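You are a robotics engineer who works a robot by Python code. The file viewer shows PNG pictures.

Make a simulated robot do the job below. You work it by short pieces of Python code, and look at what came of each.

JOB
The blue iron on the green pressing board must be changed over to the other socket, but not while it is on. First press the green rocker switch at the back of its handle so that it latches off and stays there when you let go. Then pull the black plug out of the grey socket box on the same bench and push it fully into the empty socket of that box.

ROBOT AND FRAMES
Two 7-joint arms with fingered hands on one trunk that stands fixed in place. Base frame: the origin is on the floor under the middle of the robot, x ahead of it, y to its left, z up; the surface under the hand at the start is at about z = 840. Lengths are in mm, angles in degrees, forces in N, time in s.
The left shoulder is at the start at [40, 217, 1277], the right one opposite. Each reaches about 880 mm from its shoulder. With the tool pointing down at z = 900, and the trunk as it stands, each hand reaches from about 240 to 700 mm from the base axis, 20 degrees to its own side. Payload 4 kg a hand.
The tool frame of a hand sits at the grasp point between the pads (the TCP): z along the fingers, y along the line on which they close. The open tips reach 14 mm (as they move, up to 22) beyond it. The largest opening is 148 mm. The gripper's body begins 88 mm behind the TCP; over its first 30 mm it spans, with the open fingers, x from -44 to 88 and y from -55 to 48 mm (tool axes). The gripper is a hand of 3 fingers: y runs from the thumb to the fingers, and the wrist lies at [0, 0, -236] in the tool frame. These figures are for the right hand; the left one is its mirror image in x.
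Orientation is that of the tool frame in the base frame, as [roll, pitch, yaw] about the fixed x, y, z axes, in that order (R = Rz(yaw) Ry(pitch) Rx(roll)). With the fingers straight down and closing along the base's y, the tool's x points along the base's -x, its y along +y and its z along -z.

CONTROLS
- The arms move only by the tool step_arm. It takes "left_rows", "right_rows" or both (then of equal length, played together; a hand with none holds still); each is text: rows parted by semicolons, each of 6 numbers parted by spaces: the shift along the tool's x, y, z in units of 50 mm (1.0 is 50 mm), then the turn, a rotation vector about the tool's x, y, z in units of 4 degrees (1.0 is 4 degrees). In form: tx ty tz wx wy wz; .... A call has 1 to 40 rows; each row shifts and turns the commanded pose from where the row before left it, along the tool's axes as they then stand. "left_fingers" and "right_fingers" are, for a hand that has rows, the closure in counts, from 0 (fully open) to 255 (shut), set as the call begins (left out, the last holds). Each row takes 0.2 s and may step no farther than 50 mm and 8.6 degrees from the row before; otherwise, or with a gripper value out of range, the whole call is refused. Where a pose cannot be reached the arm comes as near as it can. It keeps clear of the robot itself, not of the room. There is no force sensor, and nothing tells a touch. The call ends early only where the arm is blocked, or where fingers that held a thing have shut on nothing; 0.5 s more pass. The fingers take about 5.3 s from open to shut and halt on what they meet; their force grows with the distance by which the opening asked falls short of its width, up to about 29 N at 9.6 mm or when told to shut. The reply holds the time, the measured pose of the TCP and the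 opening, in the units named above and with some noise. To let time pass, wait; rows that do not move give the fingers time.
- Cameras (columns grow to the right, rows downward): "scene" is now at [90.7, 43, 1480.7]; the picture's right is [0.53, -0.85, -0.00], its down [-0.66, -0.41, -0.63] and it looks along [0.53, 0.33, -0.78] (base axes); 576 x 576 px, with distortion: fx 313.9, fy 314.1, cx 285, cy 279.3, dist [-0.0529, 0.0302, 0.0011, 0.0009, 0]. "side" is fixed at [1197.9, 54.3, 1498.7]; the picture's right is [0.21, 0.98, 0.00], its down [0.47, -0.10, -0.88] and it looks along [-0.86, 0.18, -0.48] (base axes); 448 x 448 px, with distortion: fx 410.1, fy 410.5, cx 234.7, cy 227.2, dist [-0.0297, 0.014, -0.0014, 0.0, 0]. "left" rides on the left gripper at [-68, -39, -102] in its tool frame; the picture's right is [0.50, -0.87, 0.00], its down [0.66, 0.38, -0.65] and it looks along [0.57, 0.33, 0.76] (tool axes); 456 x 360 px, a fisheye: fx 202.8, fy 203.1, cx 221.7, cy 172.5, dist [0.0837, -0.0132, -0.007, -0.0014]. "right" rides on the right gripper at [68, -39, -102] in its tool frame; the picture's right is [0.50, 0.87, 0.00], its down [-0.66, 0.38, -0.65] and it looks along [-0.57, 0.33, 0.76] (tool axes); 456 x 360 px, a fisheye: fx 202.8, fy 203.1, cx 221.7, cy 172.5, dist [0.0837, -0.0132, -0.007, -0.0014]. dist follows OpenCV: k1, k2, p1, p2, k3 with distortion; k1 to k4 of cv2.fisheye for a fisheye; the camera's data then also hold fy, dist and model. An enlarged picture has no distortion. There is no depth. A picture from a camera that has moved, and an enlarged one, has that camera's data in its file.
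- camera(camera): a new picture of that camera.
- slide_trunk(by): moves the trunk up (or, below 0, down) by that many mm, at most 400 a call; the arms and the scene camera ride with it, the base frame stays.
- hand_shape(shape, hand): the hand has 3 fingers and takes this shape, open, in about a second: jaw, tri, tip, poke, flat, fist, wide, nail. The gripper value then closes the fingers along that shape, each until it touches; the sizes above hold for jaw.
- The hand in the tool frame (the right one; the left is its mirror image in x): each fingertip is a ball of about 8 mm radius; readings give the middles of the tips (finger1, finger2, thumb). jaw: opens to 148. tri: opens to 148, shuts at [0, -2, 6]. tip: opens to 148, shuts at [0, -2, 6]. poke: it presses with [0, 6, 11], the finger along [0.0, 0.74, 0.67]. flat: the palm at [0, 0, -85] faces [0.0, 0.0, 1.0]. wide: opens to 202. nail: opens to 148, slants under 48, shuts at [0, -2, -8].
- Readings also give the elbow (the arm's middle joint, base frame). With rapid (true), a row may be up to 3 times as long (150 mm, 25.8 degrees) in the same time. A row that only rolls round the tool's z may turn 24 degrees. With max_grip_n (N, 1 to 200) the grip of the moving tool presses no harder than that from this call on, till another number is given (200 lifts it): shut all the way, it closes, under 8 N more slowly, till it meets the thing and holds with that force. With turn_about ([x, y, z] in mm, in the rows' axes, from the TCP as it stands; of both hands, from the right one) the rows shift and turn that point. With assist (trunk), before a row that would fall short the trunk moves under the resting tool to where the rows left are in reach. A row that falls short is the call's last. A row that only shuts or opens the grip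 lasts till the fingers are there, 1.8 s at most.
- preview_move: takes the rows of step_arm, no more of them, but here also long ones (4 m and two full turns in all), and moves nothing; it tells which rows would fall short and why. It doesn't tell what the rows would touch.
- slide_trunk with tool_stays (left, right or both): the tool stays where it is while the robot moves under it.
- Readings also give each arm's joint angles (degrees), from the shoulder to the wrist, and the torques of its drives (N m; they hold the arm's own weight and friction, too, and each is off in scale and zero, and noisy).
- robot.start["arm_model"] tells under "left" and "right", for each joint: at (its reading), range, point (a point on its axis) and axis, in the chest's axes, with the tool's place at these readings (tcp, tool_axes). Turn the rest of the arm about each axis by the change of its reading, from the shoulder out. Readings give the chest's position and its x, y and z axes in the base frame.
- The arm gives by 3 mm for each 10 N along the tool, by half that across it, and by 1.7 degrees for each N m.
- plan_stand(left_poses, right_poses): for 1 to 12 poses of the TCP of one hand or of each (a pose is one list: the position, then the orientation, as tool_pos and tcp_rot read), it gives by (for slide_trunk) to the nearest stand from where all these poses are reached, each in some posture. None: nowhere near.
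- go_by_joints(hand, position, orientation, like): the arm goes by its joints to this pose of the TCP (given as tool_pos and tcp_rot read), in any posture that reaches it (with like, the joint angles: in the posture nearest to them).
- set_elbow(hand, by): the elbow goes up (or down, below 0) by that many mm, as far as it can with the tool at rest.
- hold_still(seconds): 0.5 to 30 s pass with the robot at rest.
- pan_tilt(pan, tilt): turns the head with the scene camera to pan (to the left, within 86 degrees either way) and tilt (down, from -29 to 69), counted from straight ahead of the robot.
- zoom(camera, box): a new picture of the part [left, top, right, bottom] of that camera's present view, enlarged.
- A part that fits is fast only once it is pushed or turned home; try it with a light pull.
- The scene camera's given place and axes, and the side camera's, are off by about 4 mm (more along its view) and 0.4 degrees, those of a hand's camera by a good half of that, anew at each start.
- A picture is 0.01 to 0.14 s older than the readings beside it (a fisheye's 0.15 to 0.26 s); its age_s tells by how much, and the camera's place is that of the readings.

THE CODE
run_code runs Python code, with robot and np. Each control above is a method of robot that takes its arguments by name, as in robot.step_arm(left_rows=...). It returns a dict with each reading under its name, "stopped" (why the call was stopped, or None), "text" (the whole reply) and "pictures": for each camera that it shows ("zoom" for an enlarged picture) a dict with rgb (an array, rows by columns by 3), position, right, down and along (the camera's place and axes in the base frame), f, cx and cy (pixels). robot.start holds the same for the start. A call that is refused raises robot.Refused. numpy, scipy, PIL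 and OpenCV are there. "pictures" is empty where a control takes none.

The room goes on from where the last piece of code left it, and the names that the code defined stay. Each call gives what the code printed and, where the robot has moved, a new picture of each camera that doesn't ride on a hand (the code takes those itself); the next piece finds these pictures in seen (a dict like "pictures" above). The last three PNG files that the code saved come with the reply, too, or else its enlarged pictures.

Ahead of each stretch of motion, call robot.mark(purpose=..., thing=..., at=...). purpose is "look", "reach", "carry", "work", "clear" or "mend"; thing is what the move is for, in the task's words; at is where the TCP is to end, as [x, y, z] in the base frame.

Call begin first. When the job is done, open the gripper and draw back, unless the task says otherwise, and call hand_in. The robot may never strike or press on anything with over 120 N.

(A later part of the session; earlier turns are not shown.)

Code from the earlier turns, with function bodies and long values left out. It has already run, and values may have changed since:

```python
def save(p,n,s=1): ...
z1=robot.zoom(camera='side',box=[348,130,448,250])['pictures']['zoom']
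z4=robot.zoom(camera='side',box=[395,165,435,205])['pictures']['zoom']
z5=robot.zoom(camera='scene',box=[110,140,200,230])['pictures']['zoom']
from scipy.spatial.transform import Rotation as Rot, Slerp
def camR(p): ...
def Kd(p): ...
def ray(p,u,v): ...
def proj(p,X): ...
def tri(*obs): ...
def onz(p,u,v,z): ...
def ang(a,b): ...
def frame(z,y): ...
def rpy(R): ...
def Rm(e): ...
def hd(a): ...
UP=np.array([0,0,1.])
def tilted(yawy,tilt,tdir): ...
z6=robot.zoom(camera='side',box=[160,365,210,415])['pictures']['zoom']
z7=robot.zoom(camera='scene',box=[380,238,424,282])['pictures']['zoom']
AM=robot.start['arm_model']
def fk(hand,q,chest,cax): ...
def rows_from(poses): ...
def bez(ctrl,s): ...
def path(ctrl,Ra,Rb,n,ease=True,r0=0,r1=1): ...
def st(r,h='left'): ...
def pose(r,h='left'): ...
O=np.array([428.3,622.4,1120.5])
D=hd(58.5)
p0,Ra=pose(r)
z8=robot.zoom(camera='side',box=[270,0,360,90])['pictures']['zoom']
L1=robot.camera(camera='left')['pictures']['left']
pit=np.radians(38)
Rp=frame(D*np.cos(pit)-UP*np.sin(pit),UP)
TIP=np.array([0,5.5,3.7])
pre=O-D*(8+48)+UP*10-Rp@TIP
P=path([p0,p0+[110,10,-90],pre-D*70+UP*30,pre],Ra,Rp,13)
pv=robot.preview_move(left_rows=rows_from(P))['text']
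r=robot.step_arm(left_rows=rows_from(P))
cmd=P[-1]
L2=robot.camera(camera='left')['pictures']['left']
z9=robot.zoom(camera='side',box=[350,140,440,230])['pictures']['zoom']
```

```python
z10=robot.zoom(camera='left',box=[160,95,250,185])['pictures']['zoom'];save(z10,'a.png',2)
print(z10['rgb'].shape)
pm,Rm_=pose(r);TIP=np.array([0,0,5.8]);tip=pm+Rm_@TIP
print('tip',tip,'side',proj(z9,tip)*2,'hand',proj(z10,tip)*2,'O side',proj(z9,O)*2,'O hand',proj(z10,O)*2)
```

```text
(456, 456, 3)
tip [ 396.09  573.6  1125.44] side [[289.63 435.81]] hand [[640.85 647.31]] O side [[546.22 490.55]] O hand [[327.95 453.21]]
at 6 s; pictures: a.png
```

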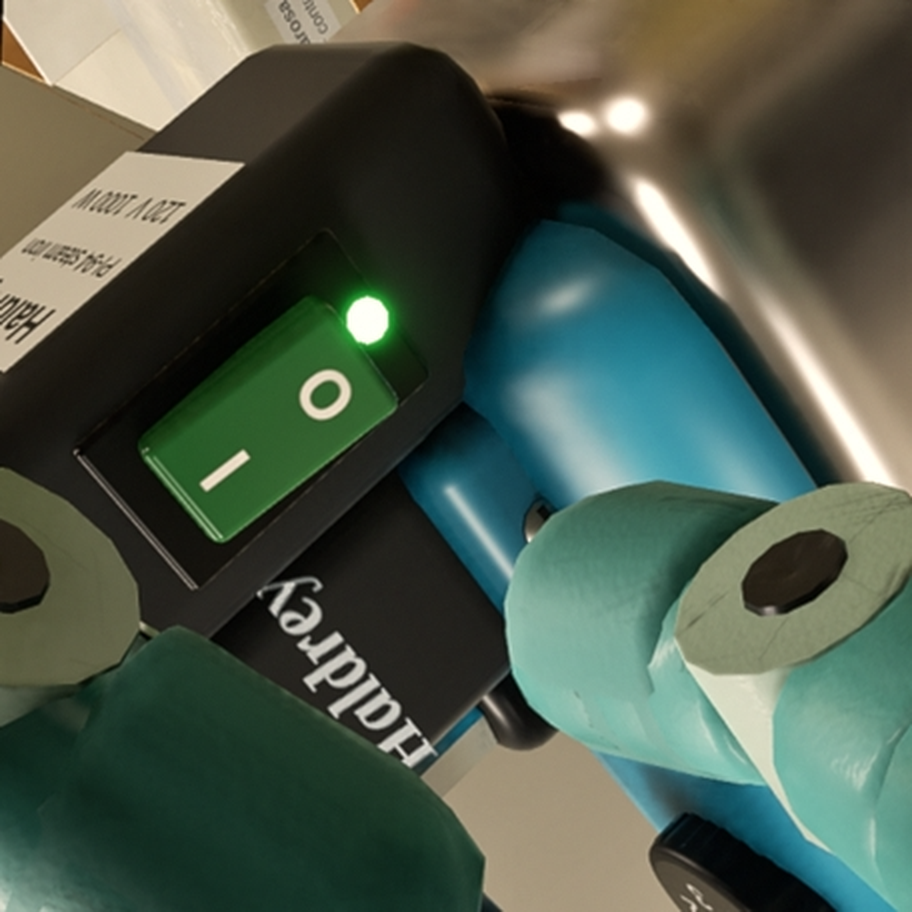

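```python
def shift_for(p,u,v,X):
    o,d=ray(p,u,v);e=X-o;return e-d*(e@d)
def shifted(p,s): q=dict(p);q['position']=np.array(p['position'])+s;return q
s_side=shift_for(z9,292/2,407/2,tip);s_hand=shift_for(z10,627/2,618/2,tip)
print(s_side,s_hand,Rm_.T@s_hand)
H=shifted(z10,s_hand);S=shifted(z4,s_side)
for nm,h,s,c in (('O',(324,394),(242,518),(274,282)),('I',(225,471),(288,424),(254,232)),('lamp',(368,319),(287,614),(285,308))):
    X,e=tri((H,h[0]/2,h[1]/2),(S,s[0]/2,s[1]/2));X3,e3=tri((H,h[0]/2,h[1]/2),(S,s[0]/2,s[1]/2),(z5,c[0]/1.5,c[1]/1.5))
    print(nm,X,e,X3,e3,'rel D,lat,z',(X-tip)@D,(X-tip)@hd(148.5),X[2]-tip[2])
    if nm=='O':O2=X
print('bottom rear corner',tri((H,333/2,308/2),(S,231/2,580/2)))
print('top rear corner',tri((H,143/2,452/2),(S,311/2,400/2)))
```

```text
[ 2.45 -0.72 -6.38] [-2.11  0.19  0.71] [ 1.9  -0.01 -1.18]
O [ 430.6   623.09 1117.15] [0.2, 0.2] [ 430.32  623.69 1117.21] [0.3, 0.6, 0.7] rel D,lat,z 60.2327585101058 -3.569687463344871 -8.285381999558695
I [ 432.    625.04 1128.37] [0.5, 0.5] [ 431.65  625.67 1128.38] [0.5, 0.8, 0.6] rel D,lat,z 62.61766709212898 -3.739504659005601 2.9321101089017247
lamp [ 434.07  628.38 1107.36] [0.3, 0.3] [ 433.67  629.05 1107.31] [0.5, 0.7, 0.7] rel D,lat,z 66.54699540728028 -3.7609983494130743 -18.07229678121257
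bottom rear corner (array([ 435.11,  620.02, 1111.93]), [0.2, 0.2])
top rear corner (array([ 437.71,  622.85, 1133.21]), [0.1, 0.1])
at 6 s; pictures: none, as the robot has not moved
```

```python
def read(n=6,h='left'):
    ps=[];Rs=[]
    for i in range(n):
        q=robot.camera(camera=h)
        if h+'_tool_pos' not in q: print(q.keys());return None
        a,b=pose(q,h);ps.append(a);Rs.append(b)
    return np.mean(ps,0),Rot.from_matrix(Rs).mean().as_matrix(),q
m=read();print(m[0] if m else None, cmd[0])
PP=O2.copy();PP[2]=1116.0
goal=PP-D*12-Rp@TIP
robot.mark(purpose='reach',thing='green rocker switch',at=[float(v) for v in goal])
P=path([cmd[0],goal-D*20,goal],Rp,Rp,5)
r=robot.step_arm(left_rows=rows_from(P));st(r);cmd=P[-1]
pm,Rm_=pose(r);tip=pm+Rm_@TIP;print('rel',(tip-PP)@D,(tip-PP)@hd(148.5),(tip-PP)[2])
za=robot.zoom(camera='side',box=[378,160,428,210])['pictures']['zoom'];save(za,'a.png',2)
zb=robot.zoom(camera='left',box=[165,105,255,195])['pictures']['zoom'];save(zb,'b.png',2)
```

```text
dict_keys(['stopped', 'text', 'taken', 'pictures'])
None [ 395.75  569.28 1128.44]
t 7.2 stopped None
  tool_pos [420.0, 609.7, 1119.6]
  tcp_rot [127.9, 0.1, 148.6]
  opening 0.2
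  fingertips [[-16.1, 10.5, -31.3], [16.1, 9.7, -32.3], [0.1, -0.1, 5.8]]
  joint angles [48.4, 5.1, 50.3, 124.2, 105.9, 121.7, 114.6]
  joint torques [14.21, 4.67, -3.73, 1.48, 0.24, -0.37, 0.05]
  elbow [325.7, 270.7, 1049.6]
  chest [5.9, 2.8, 1277.2]
rel -12.385439683912656 2.045193729470194 0.03715126596193841
at 7 s; pictures: scene, side, a.png, b.png
```

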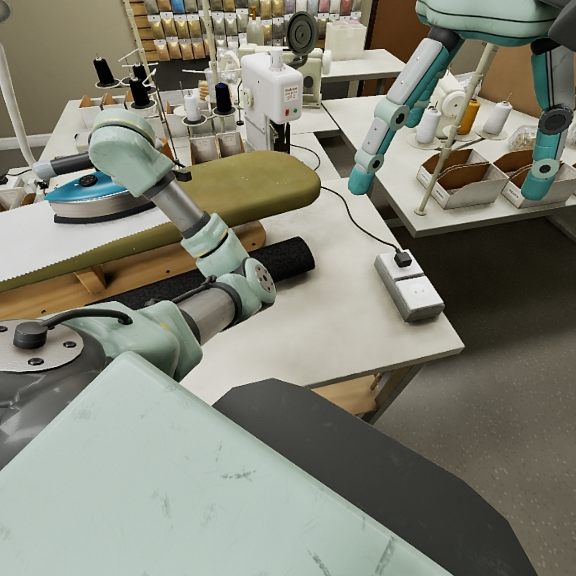

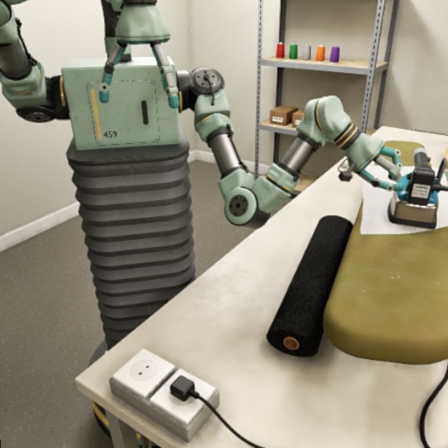

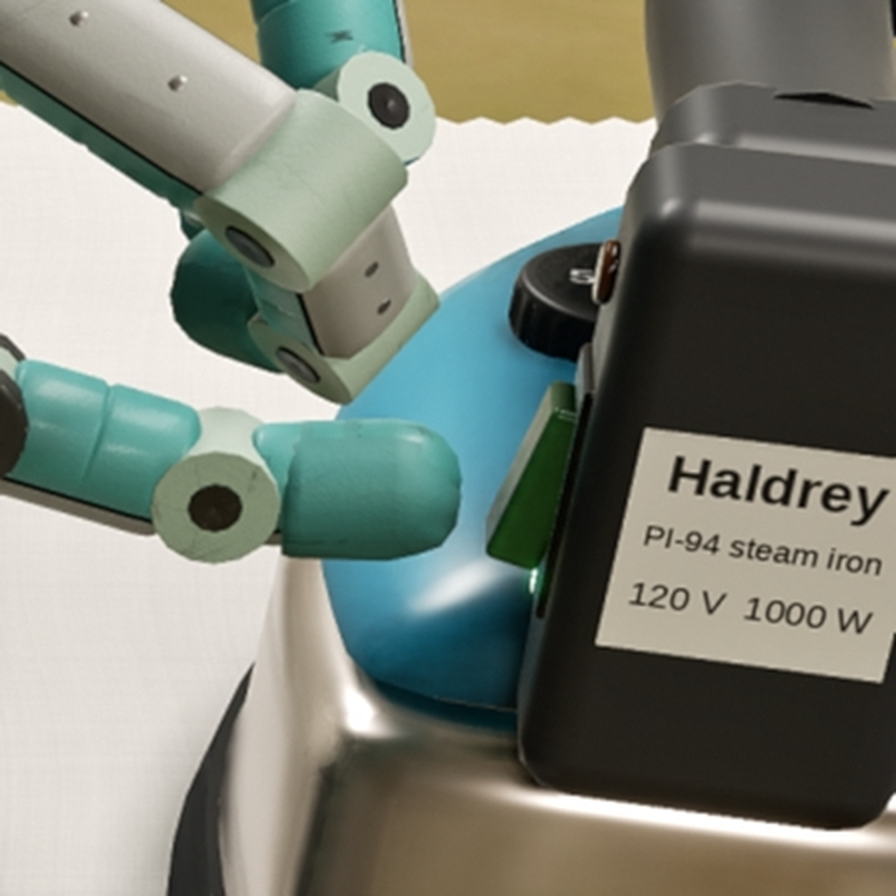

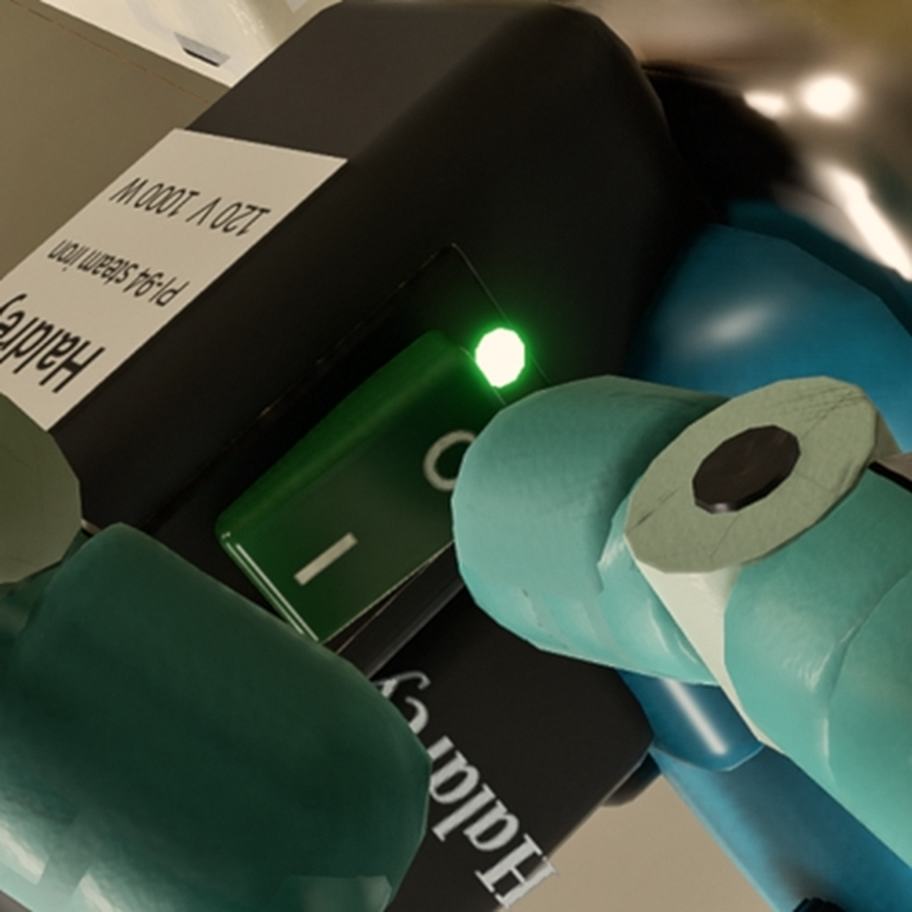

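```python
c1=cmd[0]+D*3-hd(148.5)*2-UP*0.3
goal=c1+D*6
robot.mark(purpose='work',thing='green rocker switch',at=[float(v) for v in goal])
P=[cmd,(c1,Rp)]+[(c1+D*d,Rp) for d in (2,3.5,5,6)]
r=robot.step_arm(left_rows=rows_from(P));st(r);cmd=P[-1]
pm,Rm_=pose(r);tip=pm+Rm_@np.array(r['left_fingertips'][2]);print('rel',(tip-PP)@D,(tip-PP)@hd(148.5),(tip-PP)[2])
za=robot.zoom(camera='side',box=[378,160,428,210])['pictures']['zoom'];save(za,'a.png',2)
zb=robot.zoom(camera='left',box=[165,105,255,195])['pictures']['zoom'];save(zb,'b.png',2)
```

```text
t 8.3 stopped None
  tool_pos [427.0, 615.1, 1118.1]
  tcp_rot [127.9, 0.1, 148.6]
  opening 0.2
  fingertips [[-16.1, 10.5, -31.3], [16.1, 9.7, -32.3], [0.1, -0.1, 5.8]]
  joint angles [48.6, 5.8, 50.0, 122.2, 106.9, 120.3, 116.4]
  joint torques [15.54, 5.71, -3.52, 1.58, 0.33, -0.46, 0.07]
  elbow [323.2, 279.5, 1052.5]
  chest [5.8, 2.8, 1277.1]
rel -4.185295562040144 -1.0020404099718396 -1.5419315551737327
at 8 s; pictures: scene, side, a.png, b.png
```

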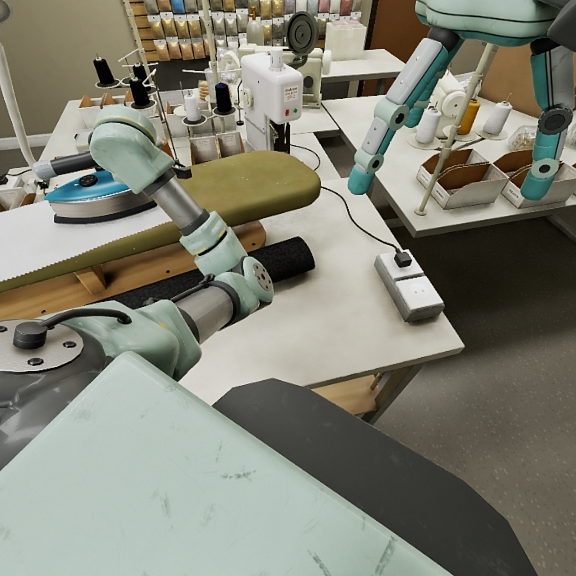

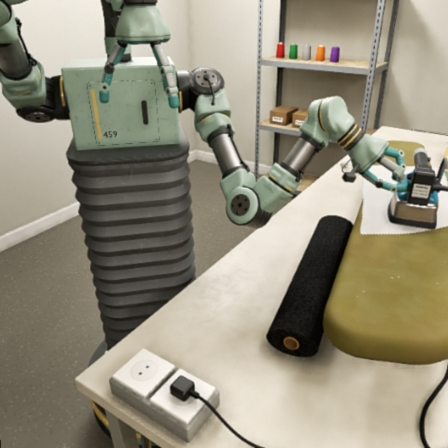

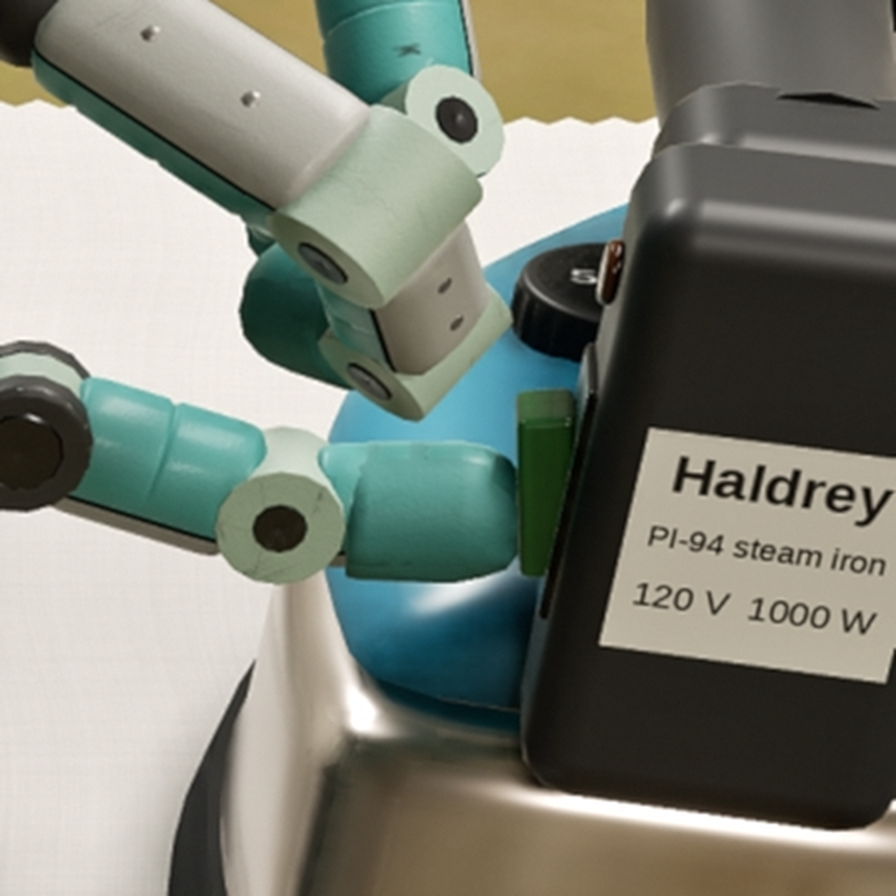

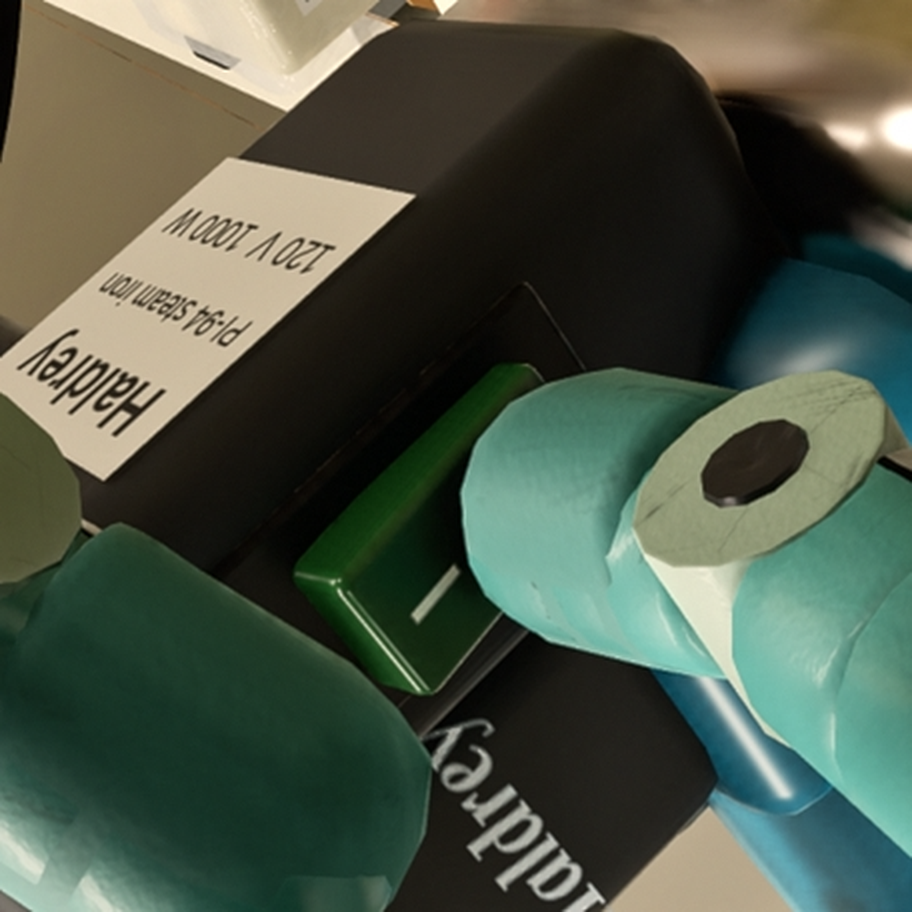

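```python
goal=cmd[0]-D*45+UP*15+hd(-31.5)*15
robot.mark(purpose='clear',thing='green rocker switch',at=[float(v) for v in goal])
P=path([cmd[0],cmd[0]-D*30,goal],Rp,Rp,4)
r=robot.step_arm(left_rows=rows_from(P));st(r);cmd=P[-1]
za=robot.zoom(camera='side',box=[378,160,428,210])['pictures']['zoom'];save(za,'a.png',2)
zb=robot.zoom(camera='left',box=[165,95,255,185])['pictures']['zoom'];save(zb,'b.png',2)
for t in (6,8,10,12,14):
    R=tilted(45,t,-12)
    g=np.array([695,71,905+130.])-R@np.array([0,0,6])
    print(t,robot.preview_move(left_rows=rows_from([cmd,(np.array([600,250,1120.]),R),(g,R)]))['text'])
q=list(AM['left']['at'])
for e in (2,10,20,25,30,35,40,50):
    q[3]=e;_,_,pts=fk('left',q,np.zeros(3),np.eye(3));print(e,np.linalg.norm(pts[5]-pts[1]))
```

```text
t 9.7 stopped None
  tool_pos [416.2, 570.0, 1134.7]
  tcp_rot [127.8, 0.1, 148.6]
  opening 0.2
  fingertips [[-16.1, 10.5, -31.3], [16.1, 9.7, -32.3], [-0.1, 0.0, 4.7]]
  joint angles [50.9, 0.0, 47.5, 130.1, 97.4, 125.4, 109.4]
  joint torques [15.16, 2.93, -3.6, 1.52, 0.09, -0.14, -0.01]
  elbow [338.5, 235.6, 1063.1]
  chest [6.0, 2.6, 1276.8]
6 left hand would fall short: row 2 (row 2: joint 2, 7 at its end (1 is at the shoulder); short by 33.0 mm and 0.0 degrees; another posture of the arm reaches the last pose; with assist the robot looks for a place from which the rows are in reach)
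left fingertips at the last pose, as now bent (base frame): [[708.0, 69.0, 1075.0], [686.0, 91.0, 1072.0], [694.0, 72.0, 1036.0]]
8 left hand would fall short: row 2 (row 2: joint 2, 7 at its end (1 is at the shoulder); short by 29.0 mm and 0.0 degrees; another posture of the arm reaches the last pose; with assist the robot looks for a place from which the rows are in reach)
left fingertips at the last pose, as now bent (base frame): [[707.0, 69.0, 1075.0], [685.0, 91.0, 1071.0], [694.0, 72.0, 1036.0]]
10 left hand would fall short: row 2 (row 2: joint 2, 7 at its end (1 is at the shoulder); short by 24.0 mm and 0.0 degrees; another posture of the arm reaches the last pose; with assist the robot looks for a place from which the rows are in reach)
left fingertips at the last pose, as now bent (base frame): [[705.0, 69.0, 1076.0], [683.0, 92.0, 1071.0], [694.0, 72.0, 1036.0]]
12 left hand would fall short: row 2 (row 2: the arm would meet the robot's body; short by 23.0 mm and 0.0 degrees; another posture of the arm reaches the last pose; with assist the robot looks for a place from which the rows are in reach)
left fingertips at the last pose, as now bent (base frame): [[704.0, 69.0, 1076.0], [682.0, 92.0, 1070.0], [694.0, 72.0, 1036.0]]
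14 left hand would fall short: row 2 (row 2: joint 2, 7 at its end (1 is at the shoulder); short by 20.0 mm and 0.0 degrees; another posture of the arm reaches the last pose; with assist the robot looks for a place from which the rows are in reach)
left fingertips at the last pose, as now bent (base frame): [[703.0, 70.0, 1076.0], [681.0, 92.0, 1070.0], [694.0, 72.0, 1036.0]]
2 643.9245110363742
10 645.8134614212802
20 643.8306530304936
25 641.032992565935
30 637.0378497525804
35 631.8532610327562
40 625.489671901184
50 609.2792753297118
at 10 s; pictures: scene, side, a.png, b.png
```

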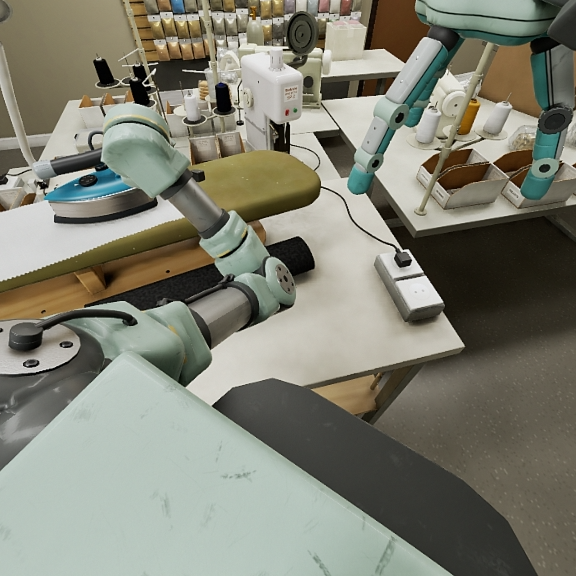

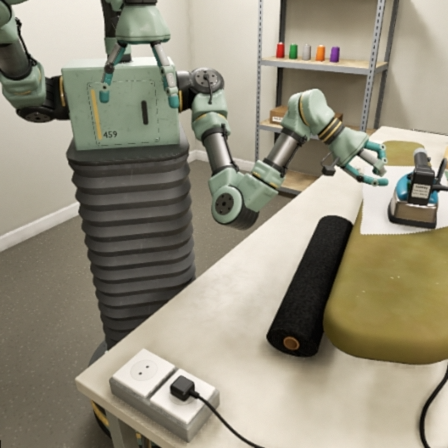

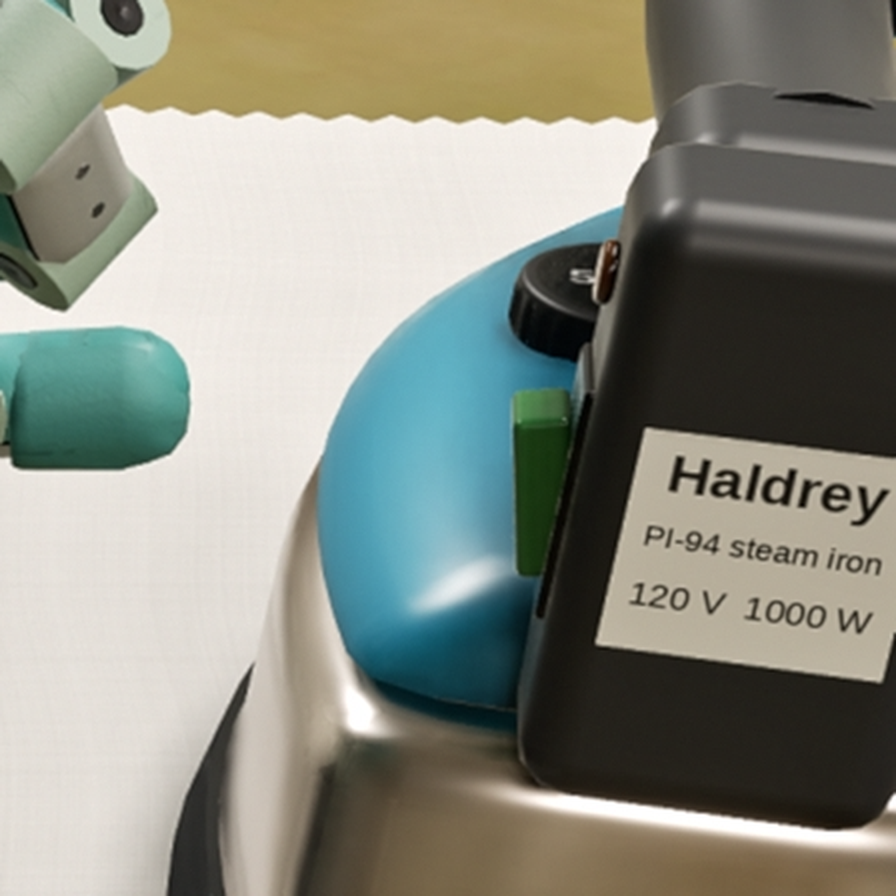

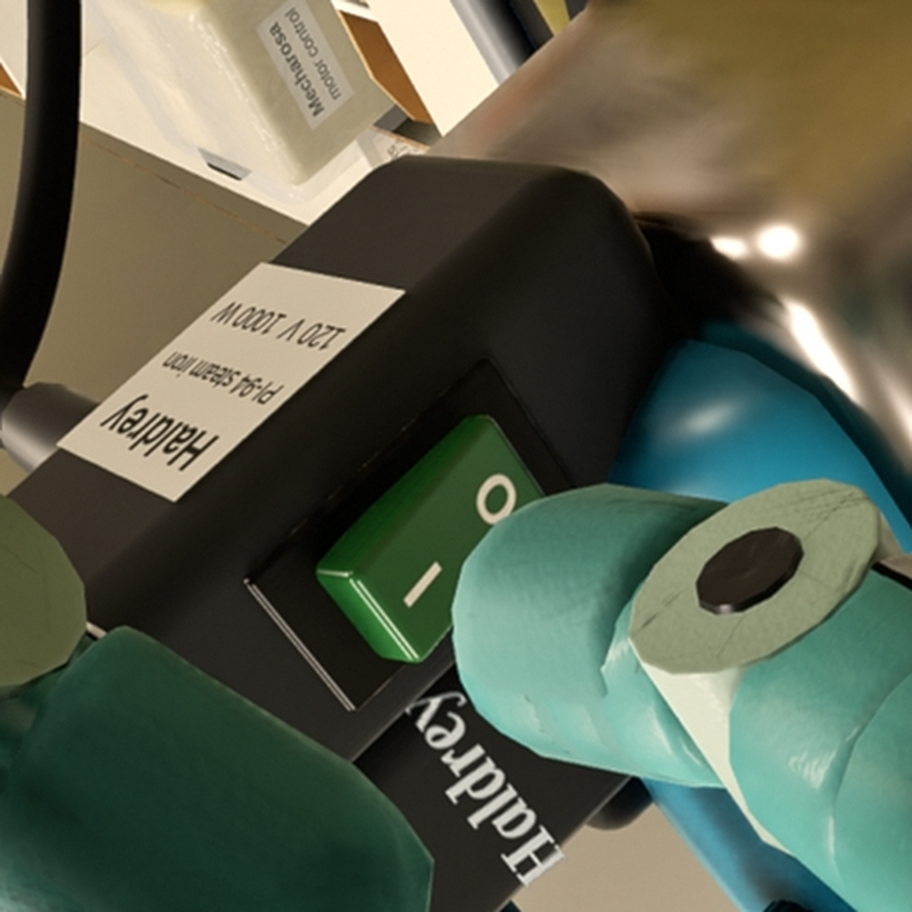

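```python
from scipy.optimize import least_squares
chest=np.array(r['chest position']);cax=np.array(r['chest axes']);print(chest,cax)
def ik(hand,p,R,q0,ch,fix=None,w=0.01):
    lo,hi=np.array(AM[hand]['range']).T
    def f(q):
        a,b,_=fk(hand,q,ch,cax)
        res=list(a-p)+list(Rot.from_matrix(b@R.T).as_rotvec(degrees=True)*4)+list(w*(q-q0))
        if fix: res.append(5*(q[fix[0]]-fix[1]))
        return res
    s=least_squares(f,np.clip(q0,lo+.1,hi-.1),bounds=(lo,hi),max_nfev=80)
    return s.x,np.linalg.norm(s.fun[:6])
qn=np.array(r['left_joint angles'])
ch2=chest-[0,0,130]
R=tilted(45,10,-12);g=np.array([695,71,905.])-R@np.array([0,0,6])
for j3 in (-140,-100,-60,-30,0,30,50,70,90,110,130,145):
  for q0 in ([80,-10,j3,35,180-j3,90,150],[80,-10,j3,35,-180-j3,90,150],[80,-10,j3,35,-j3,-90,0],[80,-10,j3,35,180-j3,90,-150],[80,-10,j3,35,-180-j3,90,-150]):
    q,e=ik('left',g,R,np.array(q0,float),ch2,(2,j3))
    if e<3: print(j3,q,round(e,1),fk('left',q,ch2,cax)[2][3])
```

```text
[   6.     2.6 1276.8] [[ 1.  0. -0.]
 [ 0.  1. -0.]
 [ 0.  0.  1.]]
-140 [ 102.5    -2.18 -140.     38.27  157.35  -74.29   93.43] 0.0 [ 401.91  184.09 1203.79]
-140 [ 102.5    -2.18 -140.     38.27  157.36  -74.29   93.43] 0.0 [ 401.91  184.1  1203.79]
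-140 [ 102.48   -2.21 -140.     38.19  -64.14   74.34 -128.14] 0.0 [ 401.92  183.96 1203.63]
-100 [  92.51    3.6  -100.     38.26  122.59  -91.43  106.84] 0.0 [ 407.55  210.72 1158.24]
-100 [  92.51    3.57 -100.     38.19 -111.69   91.44 -127.51] 0.0 [ 407.55  210.52 1158.21]
-60 [  81.24    1.61  -60.     38.25   93.57 -111.1   112.27] 0.0 [ 405.1   201.56 1106.54]
-60 [  81.25    1.59  -60.     38.19 -158.6   111.08 -139.94] 0.0 [ 405.11  201.41 1106.64]
-30 [  75.     -4.63  -30.     38.25   69.93 -122.7   110.13] 0.0 [ 398.45  172.84 1078.68]
-30 [  74.55   -4.55  -29.85   39.39  164.    123.57 -155.04] 1.6 [ 397.96  173.4  1075.89]
0 [  72.68  -13.2     0.     38.26   40.74 -126.46  100.9 ] 0.0 [ 389.63  133.88 1070.25]
0 [  72.7   -13.2    -0.     38.2   131.27  126.42 -168.58] 0.0 [ 389.67  133.91 1070.4 ]
30 [  74.99  -21.49   30.     38.27    7.07 -120.66   86.71] 0.0 [ 381.55   97.49 1083.17]
145 [ 103.41  -22.67  145.     38.27 -115.26  -74.44   63.32] 0.0 [ 381.32   92.44 1203.2 ]
145 [ 103.41  -22.67  145.     38.27 -115.25  -74.44   63.32] 0.0 [ 381.32   92.44 1203.2 ]
145 [ 103.39  -22.65  145.     38.2    23.11   74.48 -158.28] 0.0 [ 381.4    92.59 1203.07]
145 [ 103.38  -22.64  145.     38.17   23.09   74.5  -158.27] 0.0 [ 381.42   92.63 1203.02]
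at 10 s; pictures: none, as the robot has not moved
```

```python
for t in (4,6,7,8,10,12):
    R=tilted(-60,t,-12)
    g=np.array([697,71,905+135.])-R@np.array([0,0,6])
    P=path([cmd[0],cmd[0]+[20,-150,10],g+[-120,80,90],g+[-12,2,45]],Rp,R,20)+[(g,R)]
    print(t,robot.preview_move(left_rows=rows_from(P))['text'].split('\n')[0])
# plug top flat corners
for a,b in (((372,205),(440,447)),((228,355),(602,420)),((420,472),(517,283)),((568,315),(352,305))):
    print(tri((z6,a[0]/2,a[1]/2),(z7,b[0]/1.5,b[1]/1.5)))
S0=robot.start['pictures']['scene'];D0=robot.start['pictures']['side']
print('table corner',tri((S0,928/2,693/2),(D0,190/2.5,945/2.5)))
print('roll end',onz(D0,728/2.5,858/2.5,885),onz(D0,845/2.5,560/2.5,900))
print('board end',[onz(S0,u/2,v/2,1020) for u,v in ((620,385),(640,360),(600,320),(540,302),(450,440))])
```

```text
4 left hand would fall short: row 8, 10, 11, 13 (row 8: the arm would meet the robot's body; short by 31.0 mm and 6.0 degrees; no clear posture reaches the last pose from here; it does with the tool turned by [-4.0, -14.0, 0.0] degrees about the base axes; with assist the robot looks for a place from which the rows are in reach)
6 left hand would fall short: row 8, 10, 11, 12, 13 (row 8: the arm would meet the robot's body; short by 19.0 mm and 4.0 degrees; another posture of the arm reaches the last pose; with assist the robot looks for a place from which the rows are in reach)
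7 left hand would fall short: row 8, 10, 11, 12, 13 (row 8: the arm would meet the robot's body; short by 19.0 mm and 4.0 degrees; another posture of the arm reaches the last pose; with assist the robot looks for a place from which the rows are in reach)
8 left hand would fall short: row 8, 10, 11, 12, 13 (row 8: the arm would meet the robot's body; short by 19.0 mm and 4.0 degrees; another posture of the arm reaches the last pose; with assist the robot looks for a place from which the rows are in reach)
10 left hand would fall short: row 8, 10, 11, 13 (row 8: the arm would meet the robot's body; short by 19.0 mm and 4.0 degrees; another posture of the arm reaches the last pose; with assist the robot looks for a place from which the rows are in reach)
12 left hand would fall short: row 8, 10, 11, 12, 13 (row 8: the arm would meet the robot's body; short by 19.0 mm and 4.0 degrees; another posture of the arm reaches the last pose; with assist the robot looks for a place from which the rows are in reach)
(array([679.28,  69.49, 915.9 ]), [3.0, 3.0])
(array([694.83,  53.72, 915.83]), [2.9, 2.9])
(array([712.55,  70.73, 915.82]), [2.8, 2.8])
(array([697.06,  87.22, 916.09]), [3.1, 3.1])
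table corner (array([ 577.19, -132.99,  843.01]), [4.3, 4.3])
roll end [613.4  298.01 885.  ] [177.43 597.98 900.  ]
board end [array([ 669.78,  333.34, 1020.  ]), array([ 730.13,  337.67, 1020.  ]), array([ 786.24,  429.54, 1020.  ]), array([ 782.99,  526.79, 1020.  ]), array([ 479.79,  445.06, 1020.  ])]
at 10 s; pictures: scene, side
```

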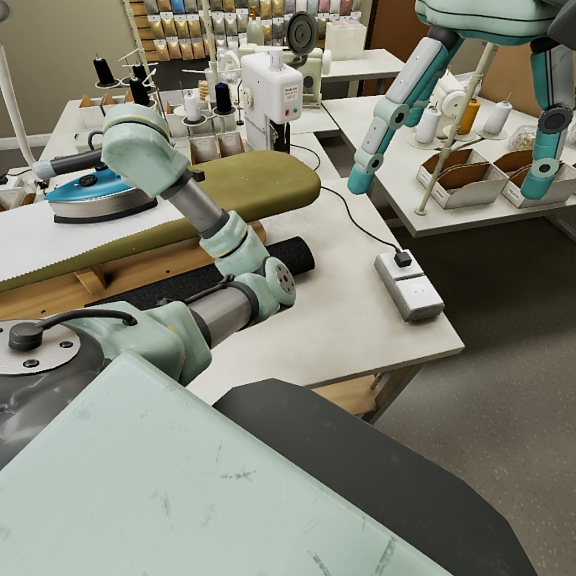

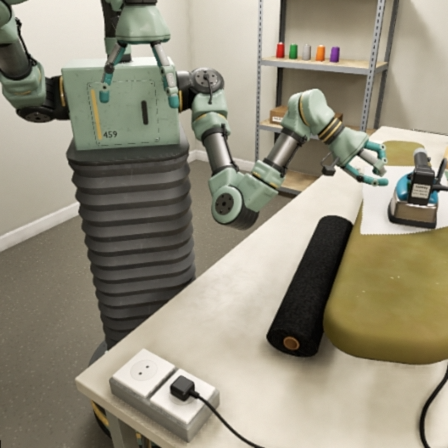

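```python
def jpath(q0,q1,n,start,end,ch):
    raw=[]
    for i in range(n+1):
        s=i/n;s=0.5*s+0.5*(3*s*s-2*s**3)
        a,b,pts=fk('left',q0+(q1-q0)*s,ch,cax);raw.append((s,a,Rot.from_matrix(b).as_matrix(),pts))
    d0=start[0]-raw[0][1];d1=end[0]-raw[-1][1]
    w0=Rot.from_matrix(start[1]@raw[0][2].T).as_rotvec();w1=Rot.from_matrix(end[1]@raw[-1][2].T).as_rotvec()
    return [(a+(1-s)*d0+s*d1,Rot.from_rotvec((1-s)*w0+s*w1).as_matrix()@b) for s,a,b,_ in raw],[x[3] for x in raw]
for t in (6,7,8,9,10,12):
    R=tilted(-60,t,-12)
    g=np.array([697,71,905+135.])-R@np.array([0,0,6])
    g1=g+[-12,2,45]
    q1,e=ik('left',g1,R,np.array([75,-8,-15,38,150,125,86.]),chest,(2,-10))
    P,pts=jpath(qn,q1,20,cmd,(g1,R),chest)
    print(t,q1,round(e,1),robot.preview_move(left_rows=rows_from(P+[(g,R)]))['text'].split('\n')[0])
for (p,R_),pt in zip(P,pts): print(p,'elbow',pt[3],'wrist',pt[5])
```

```text
6 [ 80.95 -10.6  -10.    30.96 138.83 134.    85.54] 0.0 every row is in reach
7 [ 79.21 -10.39 -10.    34.94 136.94 136.26  84.18] 0.0 every row is in reach
8 [ 77.7  -10.21 -10.    38.36 135.43 137.99  83.11] 0.0 every row is in reach
9 [ 76.36 -10.06 -10.    41.4  134.19 139.35  82.25] 0.0 every row is in reach
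10 [ 75.13  -9.93 -10.    44.16 133.16 140.43  81.56] 0.0 every row is in reach
12 [ 72.91  -9.7  -10.    49.1  131.57 141.93  80.58] 0.0 every row is in reach
[ 417.63  569.39 1134.27] elbow [ 337.43  239.43 1062.98] wrist [ 315.44  410.39 1282.98]
[ 440.92  560.91 1137.94] elbow [ 340.24  237.07 1066.68] wrist [ 329.6   408.55 1287.11]
[ 468.8   548.72 1142.38] elbow [ 343.62  234.12 1071.28] wrist [ 347.1   405.21 1292.25]
[ 499.97  532.22 1147.38] elbow [ 347.44  230.64 1076.73] wrist [ 367.45  399.82 1298.29]
[ 533.    511.   1152.62] elbow [ 351.57  226.68 1082.94] wrist [ 390.1   391.9  1305.04]
[ 566.4   484.93 1157.73] elbow [ 355.89  222.28 1089.82] wrist [ 414.39  381.04 1312.27]
[ 598.67  454.26 1162.25] elbow [ 360.26  217.52 1097.28] wrist [ 439.6   367.03 1319.68]
[ 628.47  419.58 1165.73] elbow [ 364.59  212.44 1105.22] wrist [ 464.98  349.82 1326.94]
[ 654.65  381.86 1167.72] elbow [ 368.77  207.12 1113.53] wrist [ 489.79  329.63 1333.66]
[ 676.4   342.33 1167.88] elbow [ 372.72  201.61 1122.11] wrist [ 513.37  306.86 1339.47]
[ 693.26  302.36 1165.99] elbow [ 376.36  196.   1130.82] wrist [ 535.19  282.13 1344.05]
[ 705.16  263.34 1162.02] elbow [ 379.66  190.36 1139.56] wrist [ 554.85  256.18 1347.13]
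[ 712.34  226.55 1156.11] elbow [ 382.57  184.76 1148.2 ] wrist [ 572.12  229.87 1348.57]
[ 715.34  193.04 1148.58] elbow [ 385.09  179.28 1156.63] wrist [ 586.93  204.03 1348.35]
[ 714.9   163.52 1139.88] elbow [ 387.21  174.   1164.71] wrist [ 599.34  179.43 1346.59]
[ 711.81  138.41 1130.54] elbow [ 388.95  169.   1172.34] wrist [ 609.54  156.74 1343.51]
[ 706.93  117.76 1121.08] elbow [ 390.34  164.34 1179.42] wrist [ 617.75  136.45 1339.47]
[ 701.04  101.38 1112.  ] elbow [ 391.42  160.1  1185.83] wrist [ 624.25  118.88 1334.83]
[ 694.83   88.86 1103.74] elbow [ 392.22  156.35 1191.49] wrist [ 629.29  104.19 1330.02]
[ 688.92   79.67 1096.62] elbow [ 392.8   153.15 1196.3 ] wrist [ 633.1    92.4  1325.43]
[ 683.78   73.26 1090.87] elbow [ 393.19  150.57 1200.17] wrist [ 635.88   83.42 1321.43]
at 10 s; pictures: scene, side
```

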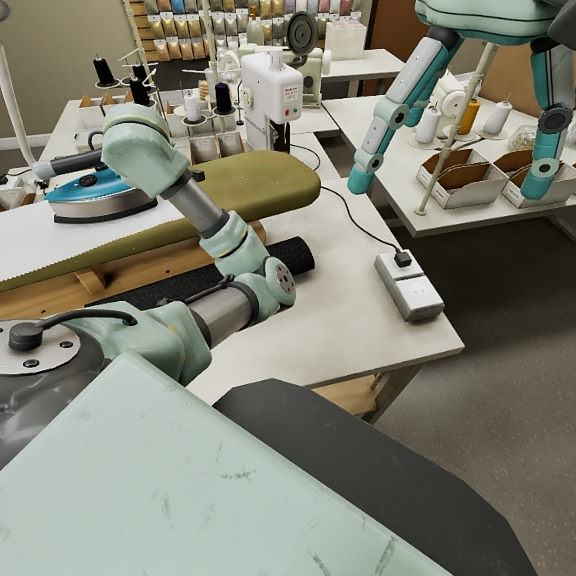

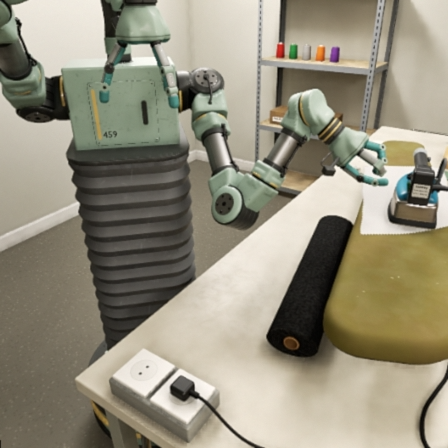

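```python
Rg=tilted(-60,7,-12)
g=np.array([697,71,905+110.])-Rg@np.array([0,0,6])
g1=g+[-10,2,65]
q1,e=ik('left',g1,Rg,np.array([75,-8,-15,38,150,125,86.]),chest,(2,-10))
P,pts=jpath(qn,q1,20,cmd,(g1,Rg),chest)
pv=robot.preview_move(left_rows=rows_from(P+[(g,Rg),(g+[0,0,35],Rg),(g+[-65.6,-67,35],Rg),(g+[-65.6,-67,-8],Rg)]))['text'];print(pv)
assert 'every row is in reach' in pv
robot.mark(purpose='reach',thing='black plug',at=[float(v) for v in g1-[0,0,110]])
r=robot.step_arm(left_rows=rows_from(P));st(r);cmd=P[-1];print(cmd[0],rpy(cmd[1]))
assert r['stopped'] is None
r=robot.hand_shape(shape='tri',hand='left')
r=robot.slide_trunk(by=-110);st(r)
cmd=(cmd[0]-[0,0,110],Rg)
L3=robot.camera(camera='left')['pictures']['left'];save(L3,'b.png',2)
```

```text
every row is in reach
left fingertips at the last pose, as now bent (base frame): [[617.0, -11.0, 1043.0], [644.0, 5.0, 1046.0], [630.0, 5.0, 1007.0]]
t 15.3 stopped None
  tool_pos [684.5, 72.3, 1085.7]
  tcp_rot [175.5, -5.3, 30.3]
  opening 0.2
  fingertips [[-16.1, 10.5, -31.3], [16.1, 9.7, -32.3], [-0.1, 0.0, 4.7]]
  joint angles [77.7, -17.7, 15.0, 39.0, 107.7, 138.1, 73.0]
  joint torques [22.54, -0.85, -0.83, 4.08, -0.05, -0.15, 0.05]
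  elbow [385.9, 115.4, 1232.0]
  chest [6.4, 0.3, 1275.6]
[ 686.28   73.15 1085.96] [175.3   -5.2   30.21]
t 18.3 stopped None
  tool_pos [684.5, 73.4, 975.9]
  tcp_rot [175.5, -5.5, 30.4]
  opening 145.6
  fingertips [[-69.2, 41.5, 6.1], [70.3, 40.6, 5.4], [0.0, -82.7, 6.1]]
  joint angles [77.9, -17.3, 13.6, 38.6, 109.1, 138.2, 73.5]
  joint torques [22.56, -0.72, -0.59, 4.18, -0.01, -0.13, 0.04]
  elbow [389.6, 118.1, 1120.3]
  chest [5.6, -0.6, 1165.6]
at 18 s; pictures: scene, side, b.png
```

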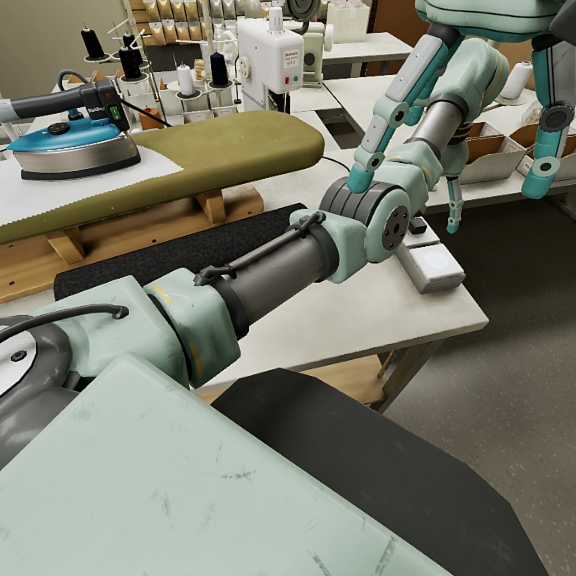

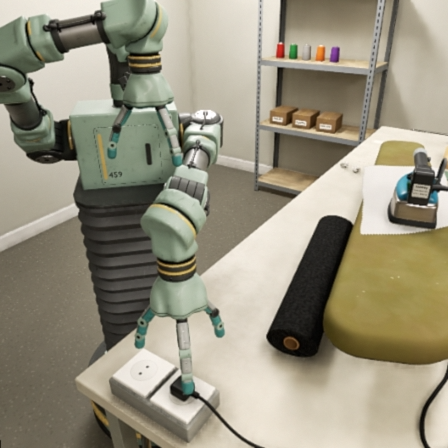

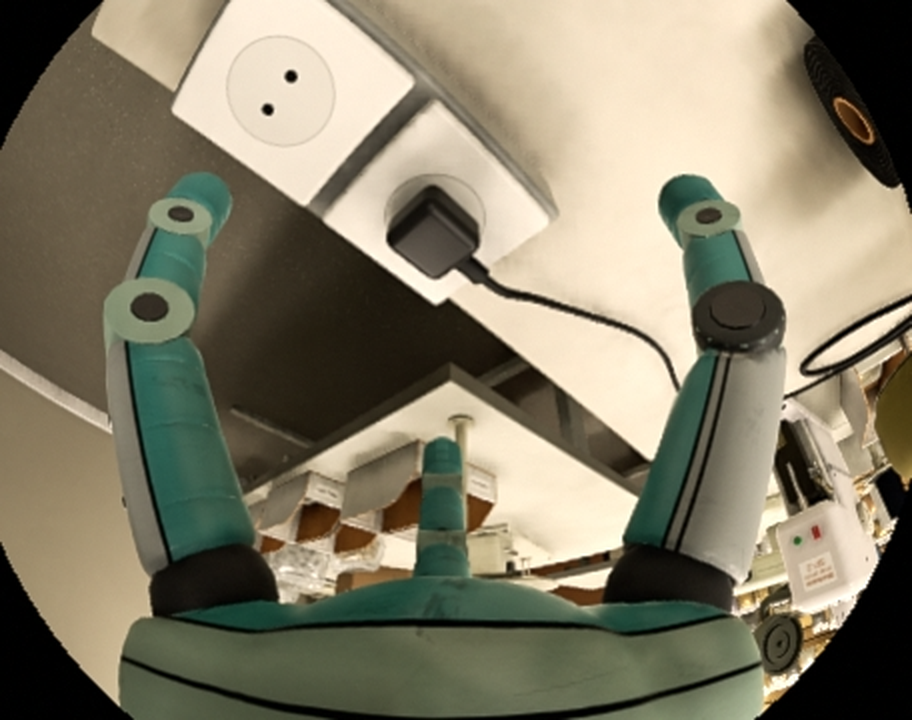

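```python
rA=r
hA1=robot.zoom(camera='left',box=[150,35,290,175])['pictures']['zoom'];save(hA1,'a.png',2)
hA2=robot.zoom(camera='left',box=[80,0,215,115])['pictures']['zoom'];save(hA2,'b.png',2)
sA=robot.zoom(camera='side',box=[105,295,240,430])['pictures']['zoom'];save(sA,'c.png',2)
cA=robot.zoom(camera='scene',box=[390,205,475,290])['pictures']['zoom']
for z in (L3,hA1,hA2,sA): print({k:v for k,v in z.items() if k!='rgb'}, z['rgb'].shape)
pm,Rm_=pose(r)
tips=np.array([[-71,41,6],[71,41,6],[0,-82,6]])@Rm_.T+pm
print(proj(L3,tips)*2,proj(sA,tips)*2)
print('cam in tool',Rm_.T@(L3['position']-pm),Rm_.T@camR(L3))
```

```text
{'position': array([ 594. ,   74.8, 1066.1]), 'right': array([-0.  ,  1.  , -0.02]), 'down': array([0.67, 0.02, 0.74]), 'along': array([ 0.74, -0.01, -0.67]), 'f': 202.8, 'cx': 221.7, 'cy': 172.5, 'fy': 203.1, 'dist': array([ 0.08, -0.01, -0.01, -0.  ]), 'model': 'fisheye', 'age_s': 0.179} (360, 456, 3)
{'position': array([ 594. ,   74.8, 1066.1]), 'right': array([-0.  ,  1.  , -0.02]), 'down': array([0.67, 0.02, 0.74]), 'along': array([ 0.74, -0.01, -0.67]), 'f': 559.9, 'cx': 233.9, 'cy': 448.3, 'age_s': 0.179} (456, 456, 3)
{'position': array([ 594. ,   74.8, 1066.1]), 'right': array([-0.  ,  1.  , -0.02]), 'down': array([0.67, 0.02, 0.74]), 'along': array([ 0.74, -0.01, -0.67]), 'f': 441.4, 'cx': 470.7, 'cy': 577.9, 'age_s': 0.179} (456, 456, 3)
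{'position': array([1197.9,   54.3, 1498.7]), 'right': array([0.21, 0.98, 0.  ]), 'down': array([ 0.47, -0.1 , -0.88]), 'along': array([-0.86,  0.18, -0.48]), 'f': 1340.9, 'cx': 429.4, 'cy': -222.0, 'age_s': 0.025} (448, 448, 3)
[[204.22 206.86]
 [444.03 457.47]
 [684.09 206.81]] [[238.97 343.75]
 [552.29 632.26]
 [759.16 271.86]]
cam in tool [ -68.35  -39.23 -100.59] [[ 0.5   0.66  0.56]
 [-0.87  0.38  0.33]
 [ 0.   -0.65  0.76]]
at 18 s; pictures: a.png, b.png, c.png
```

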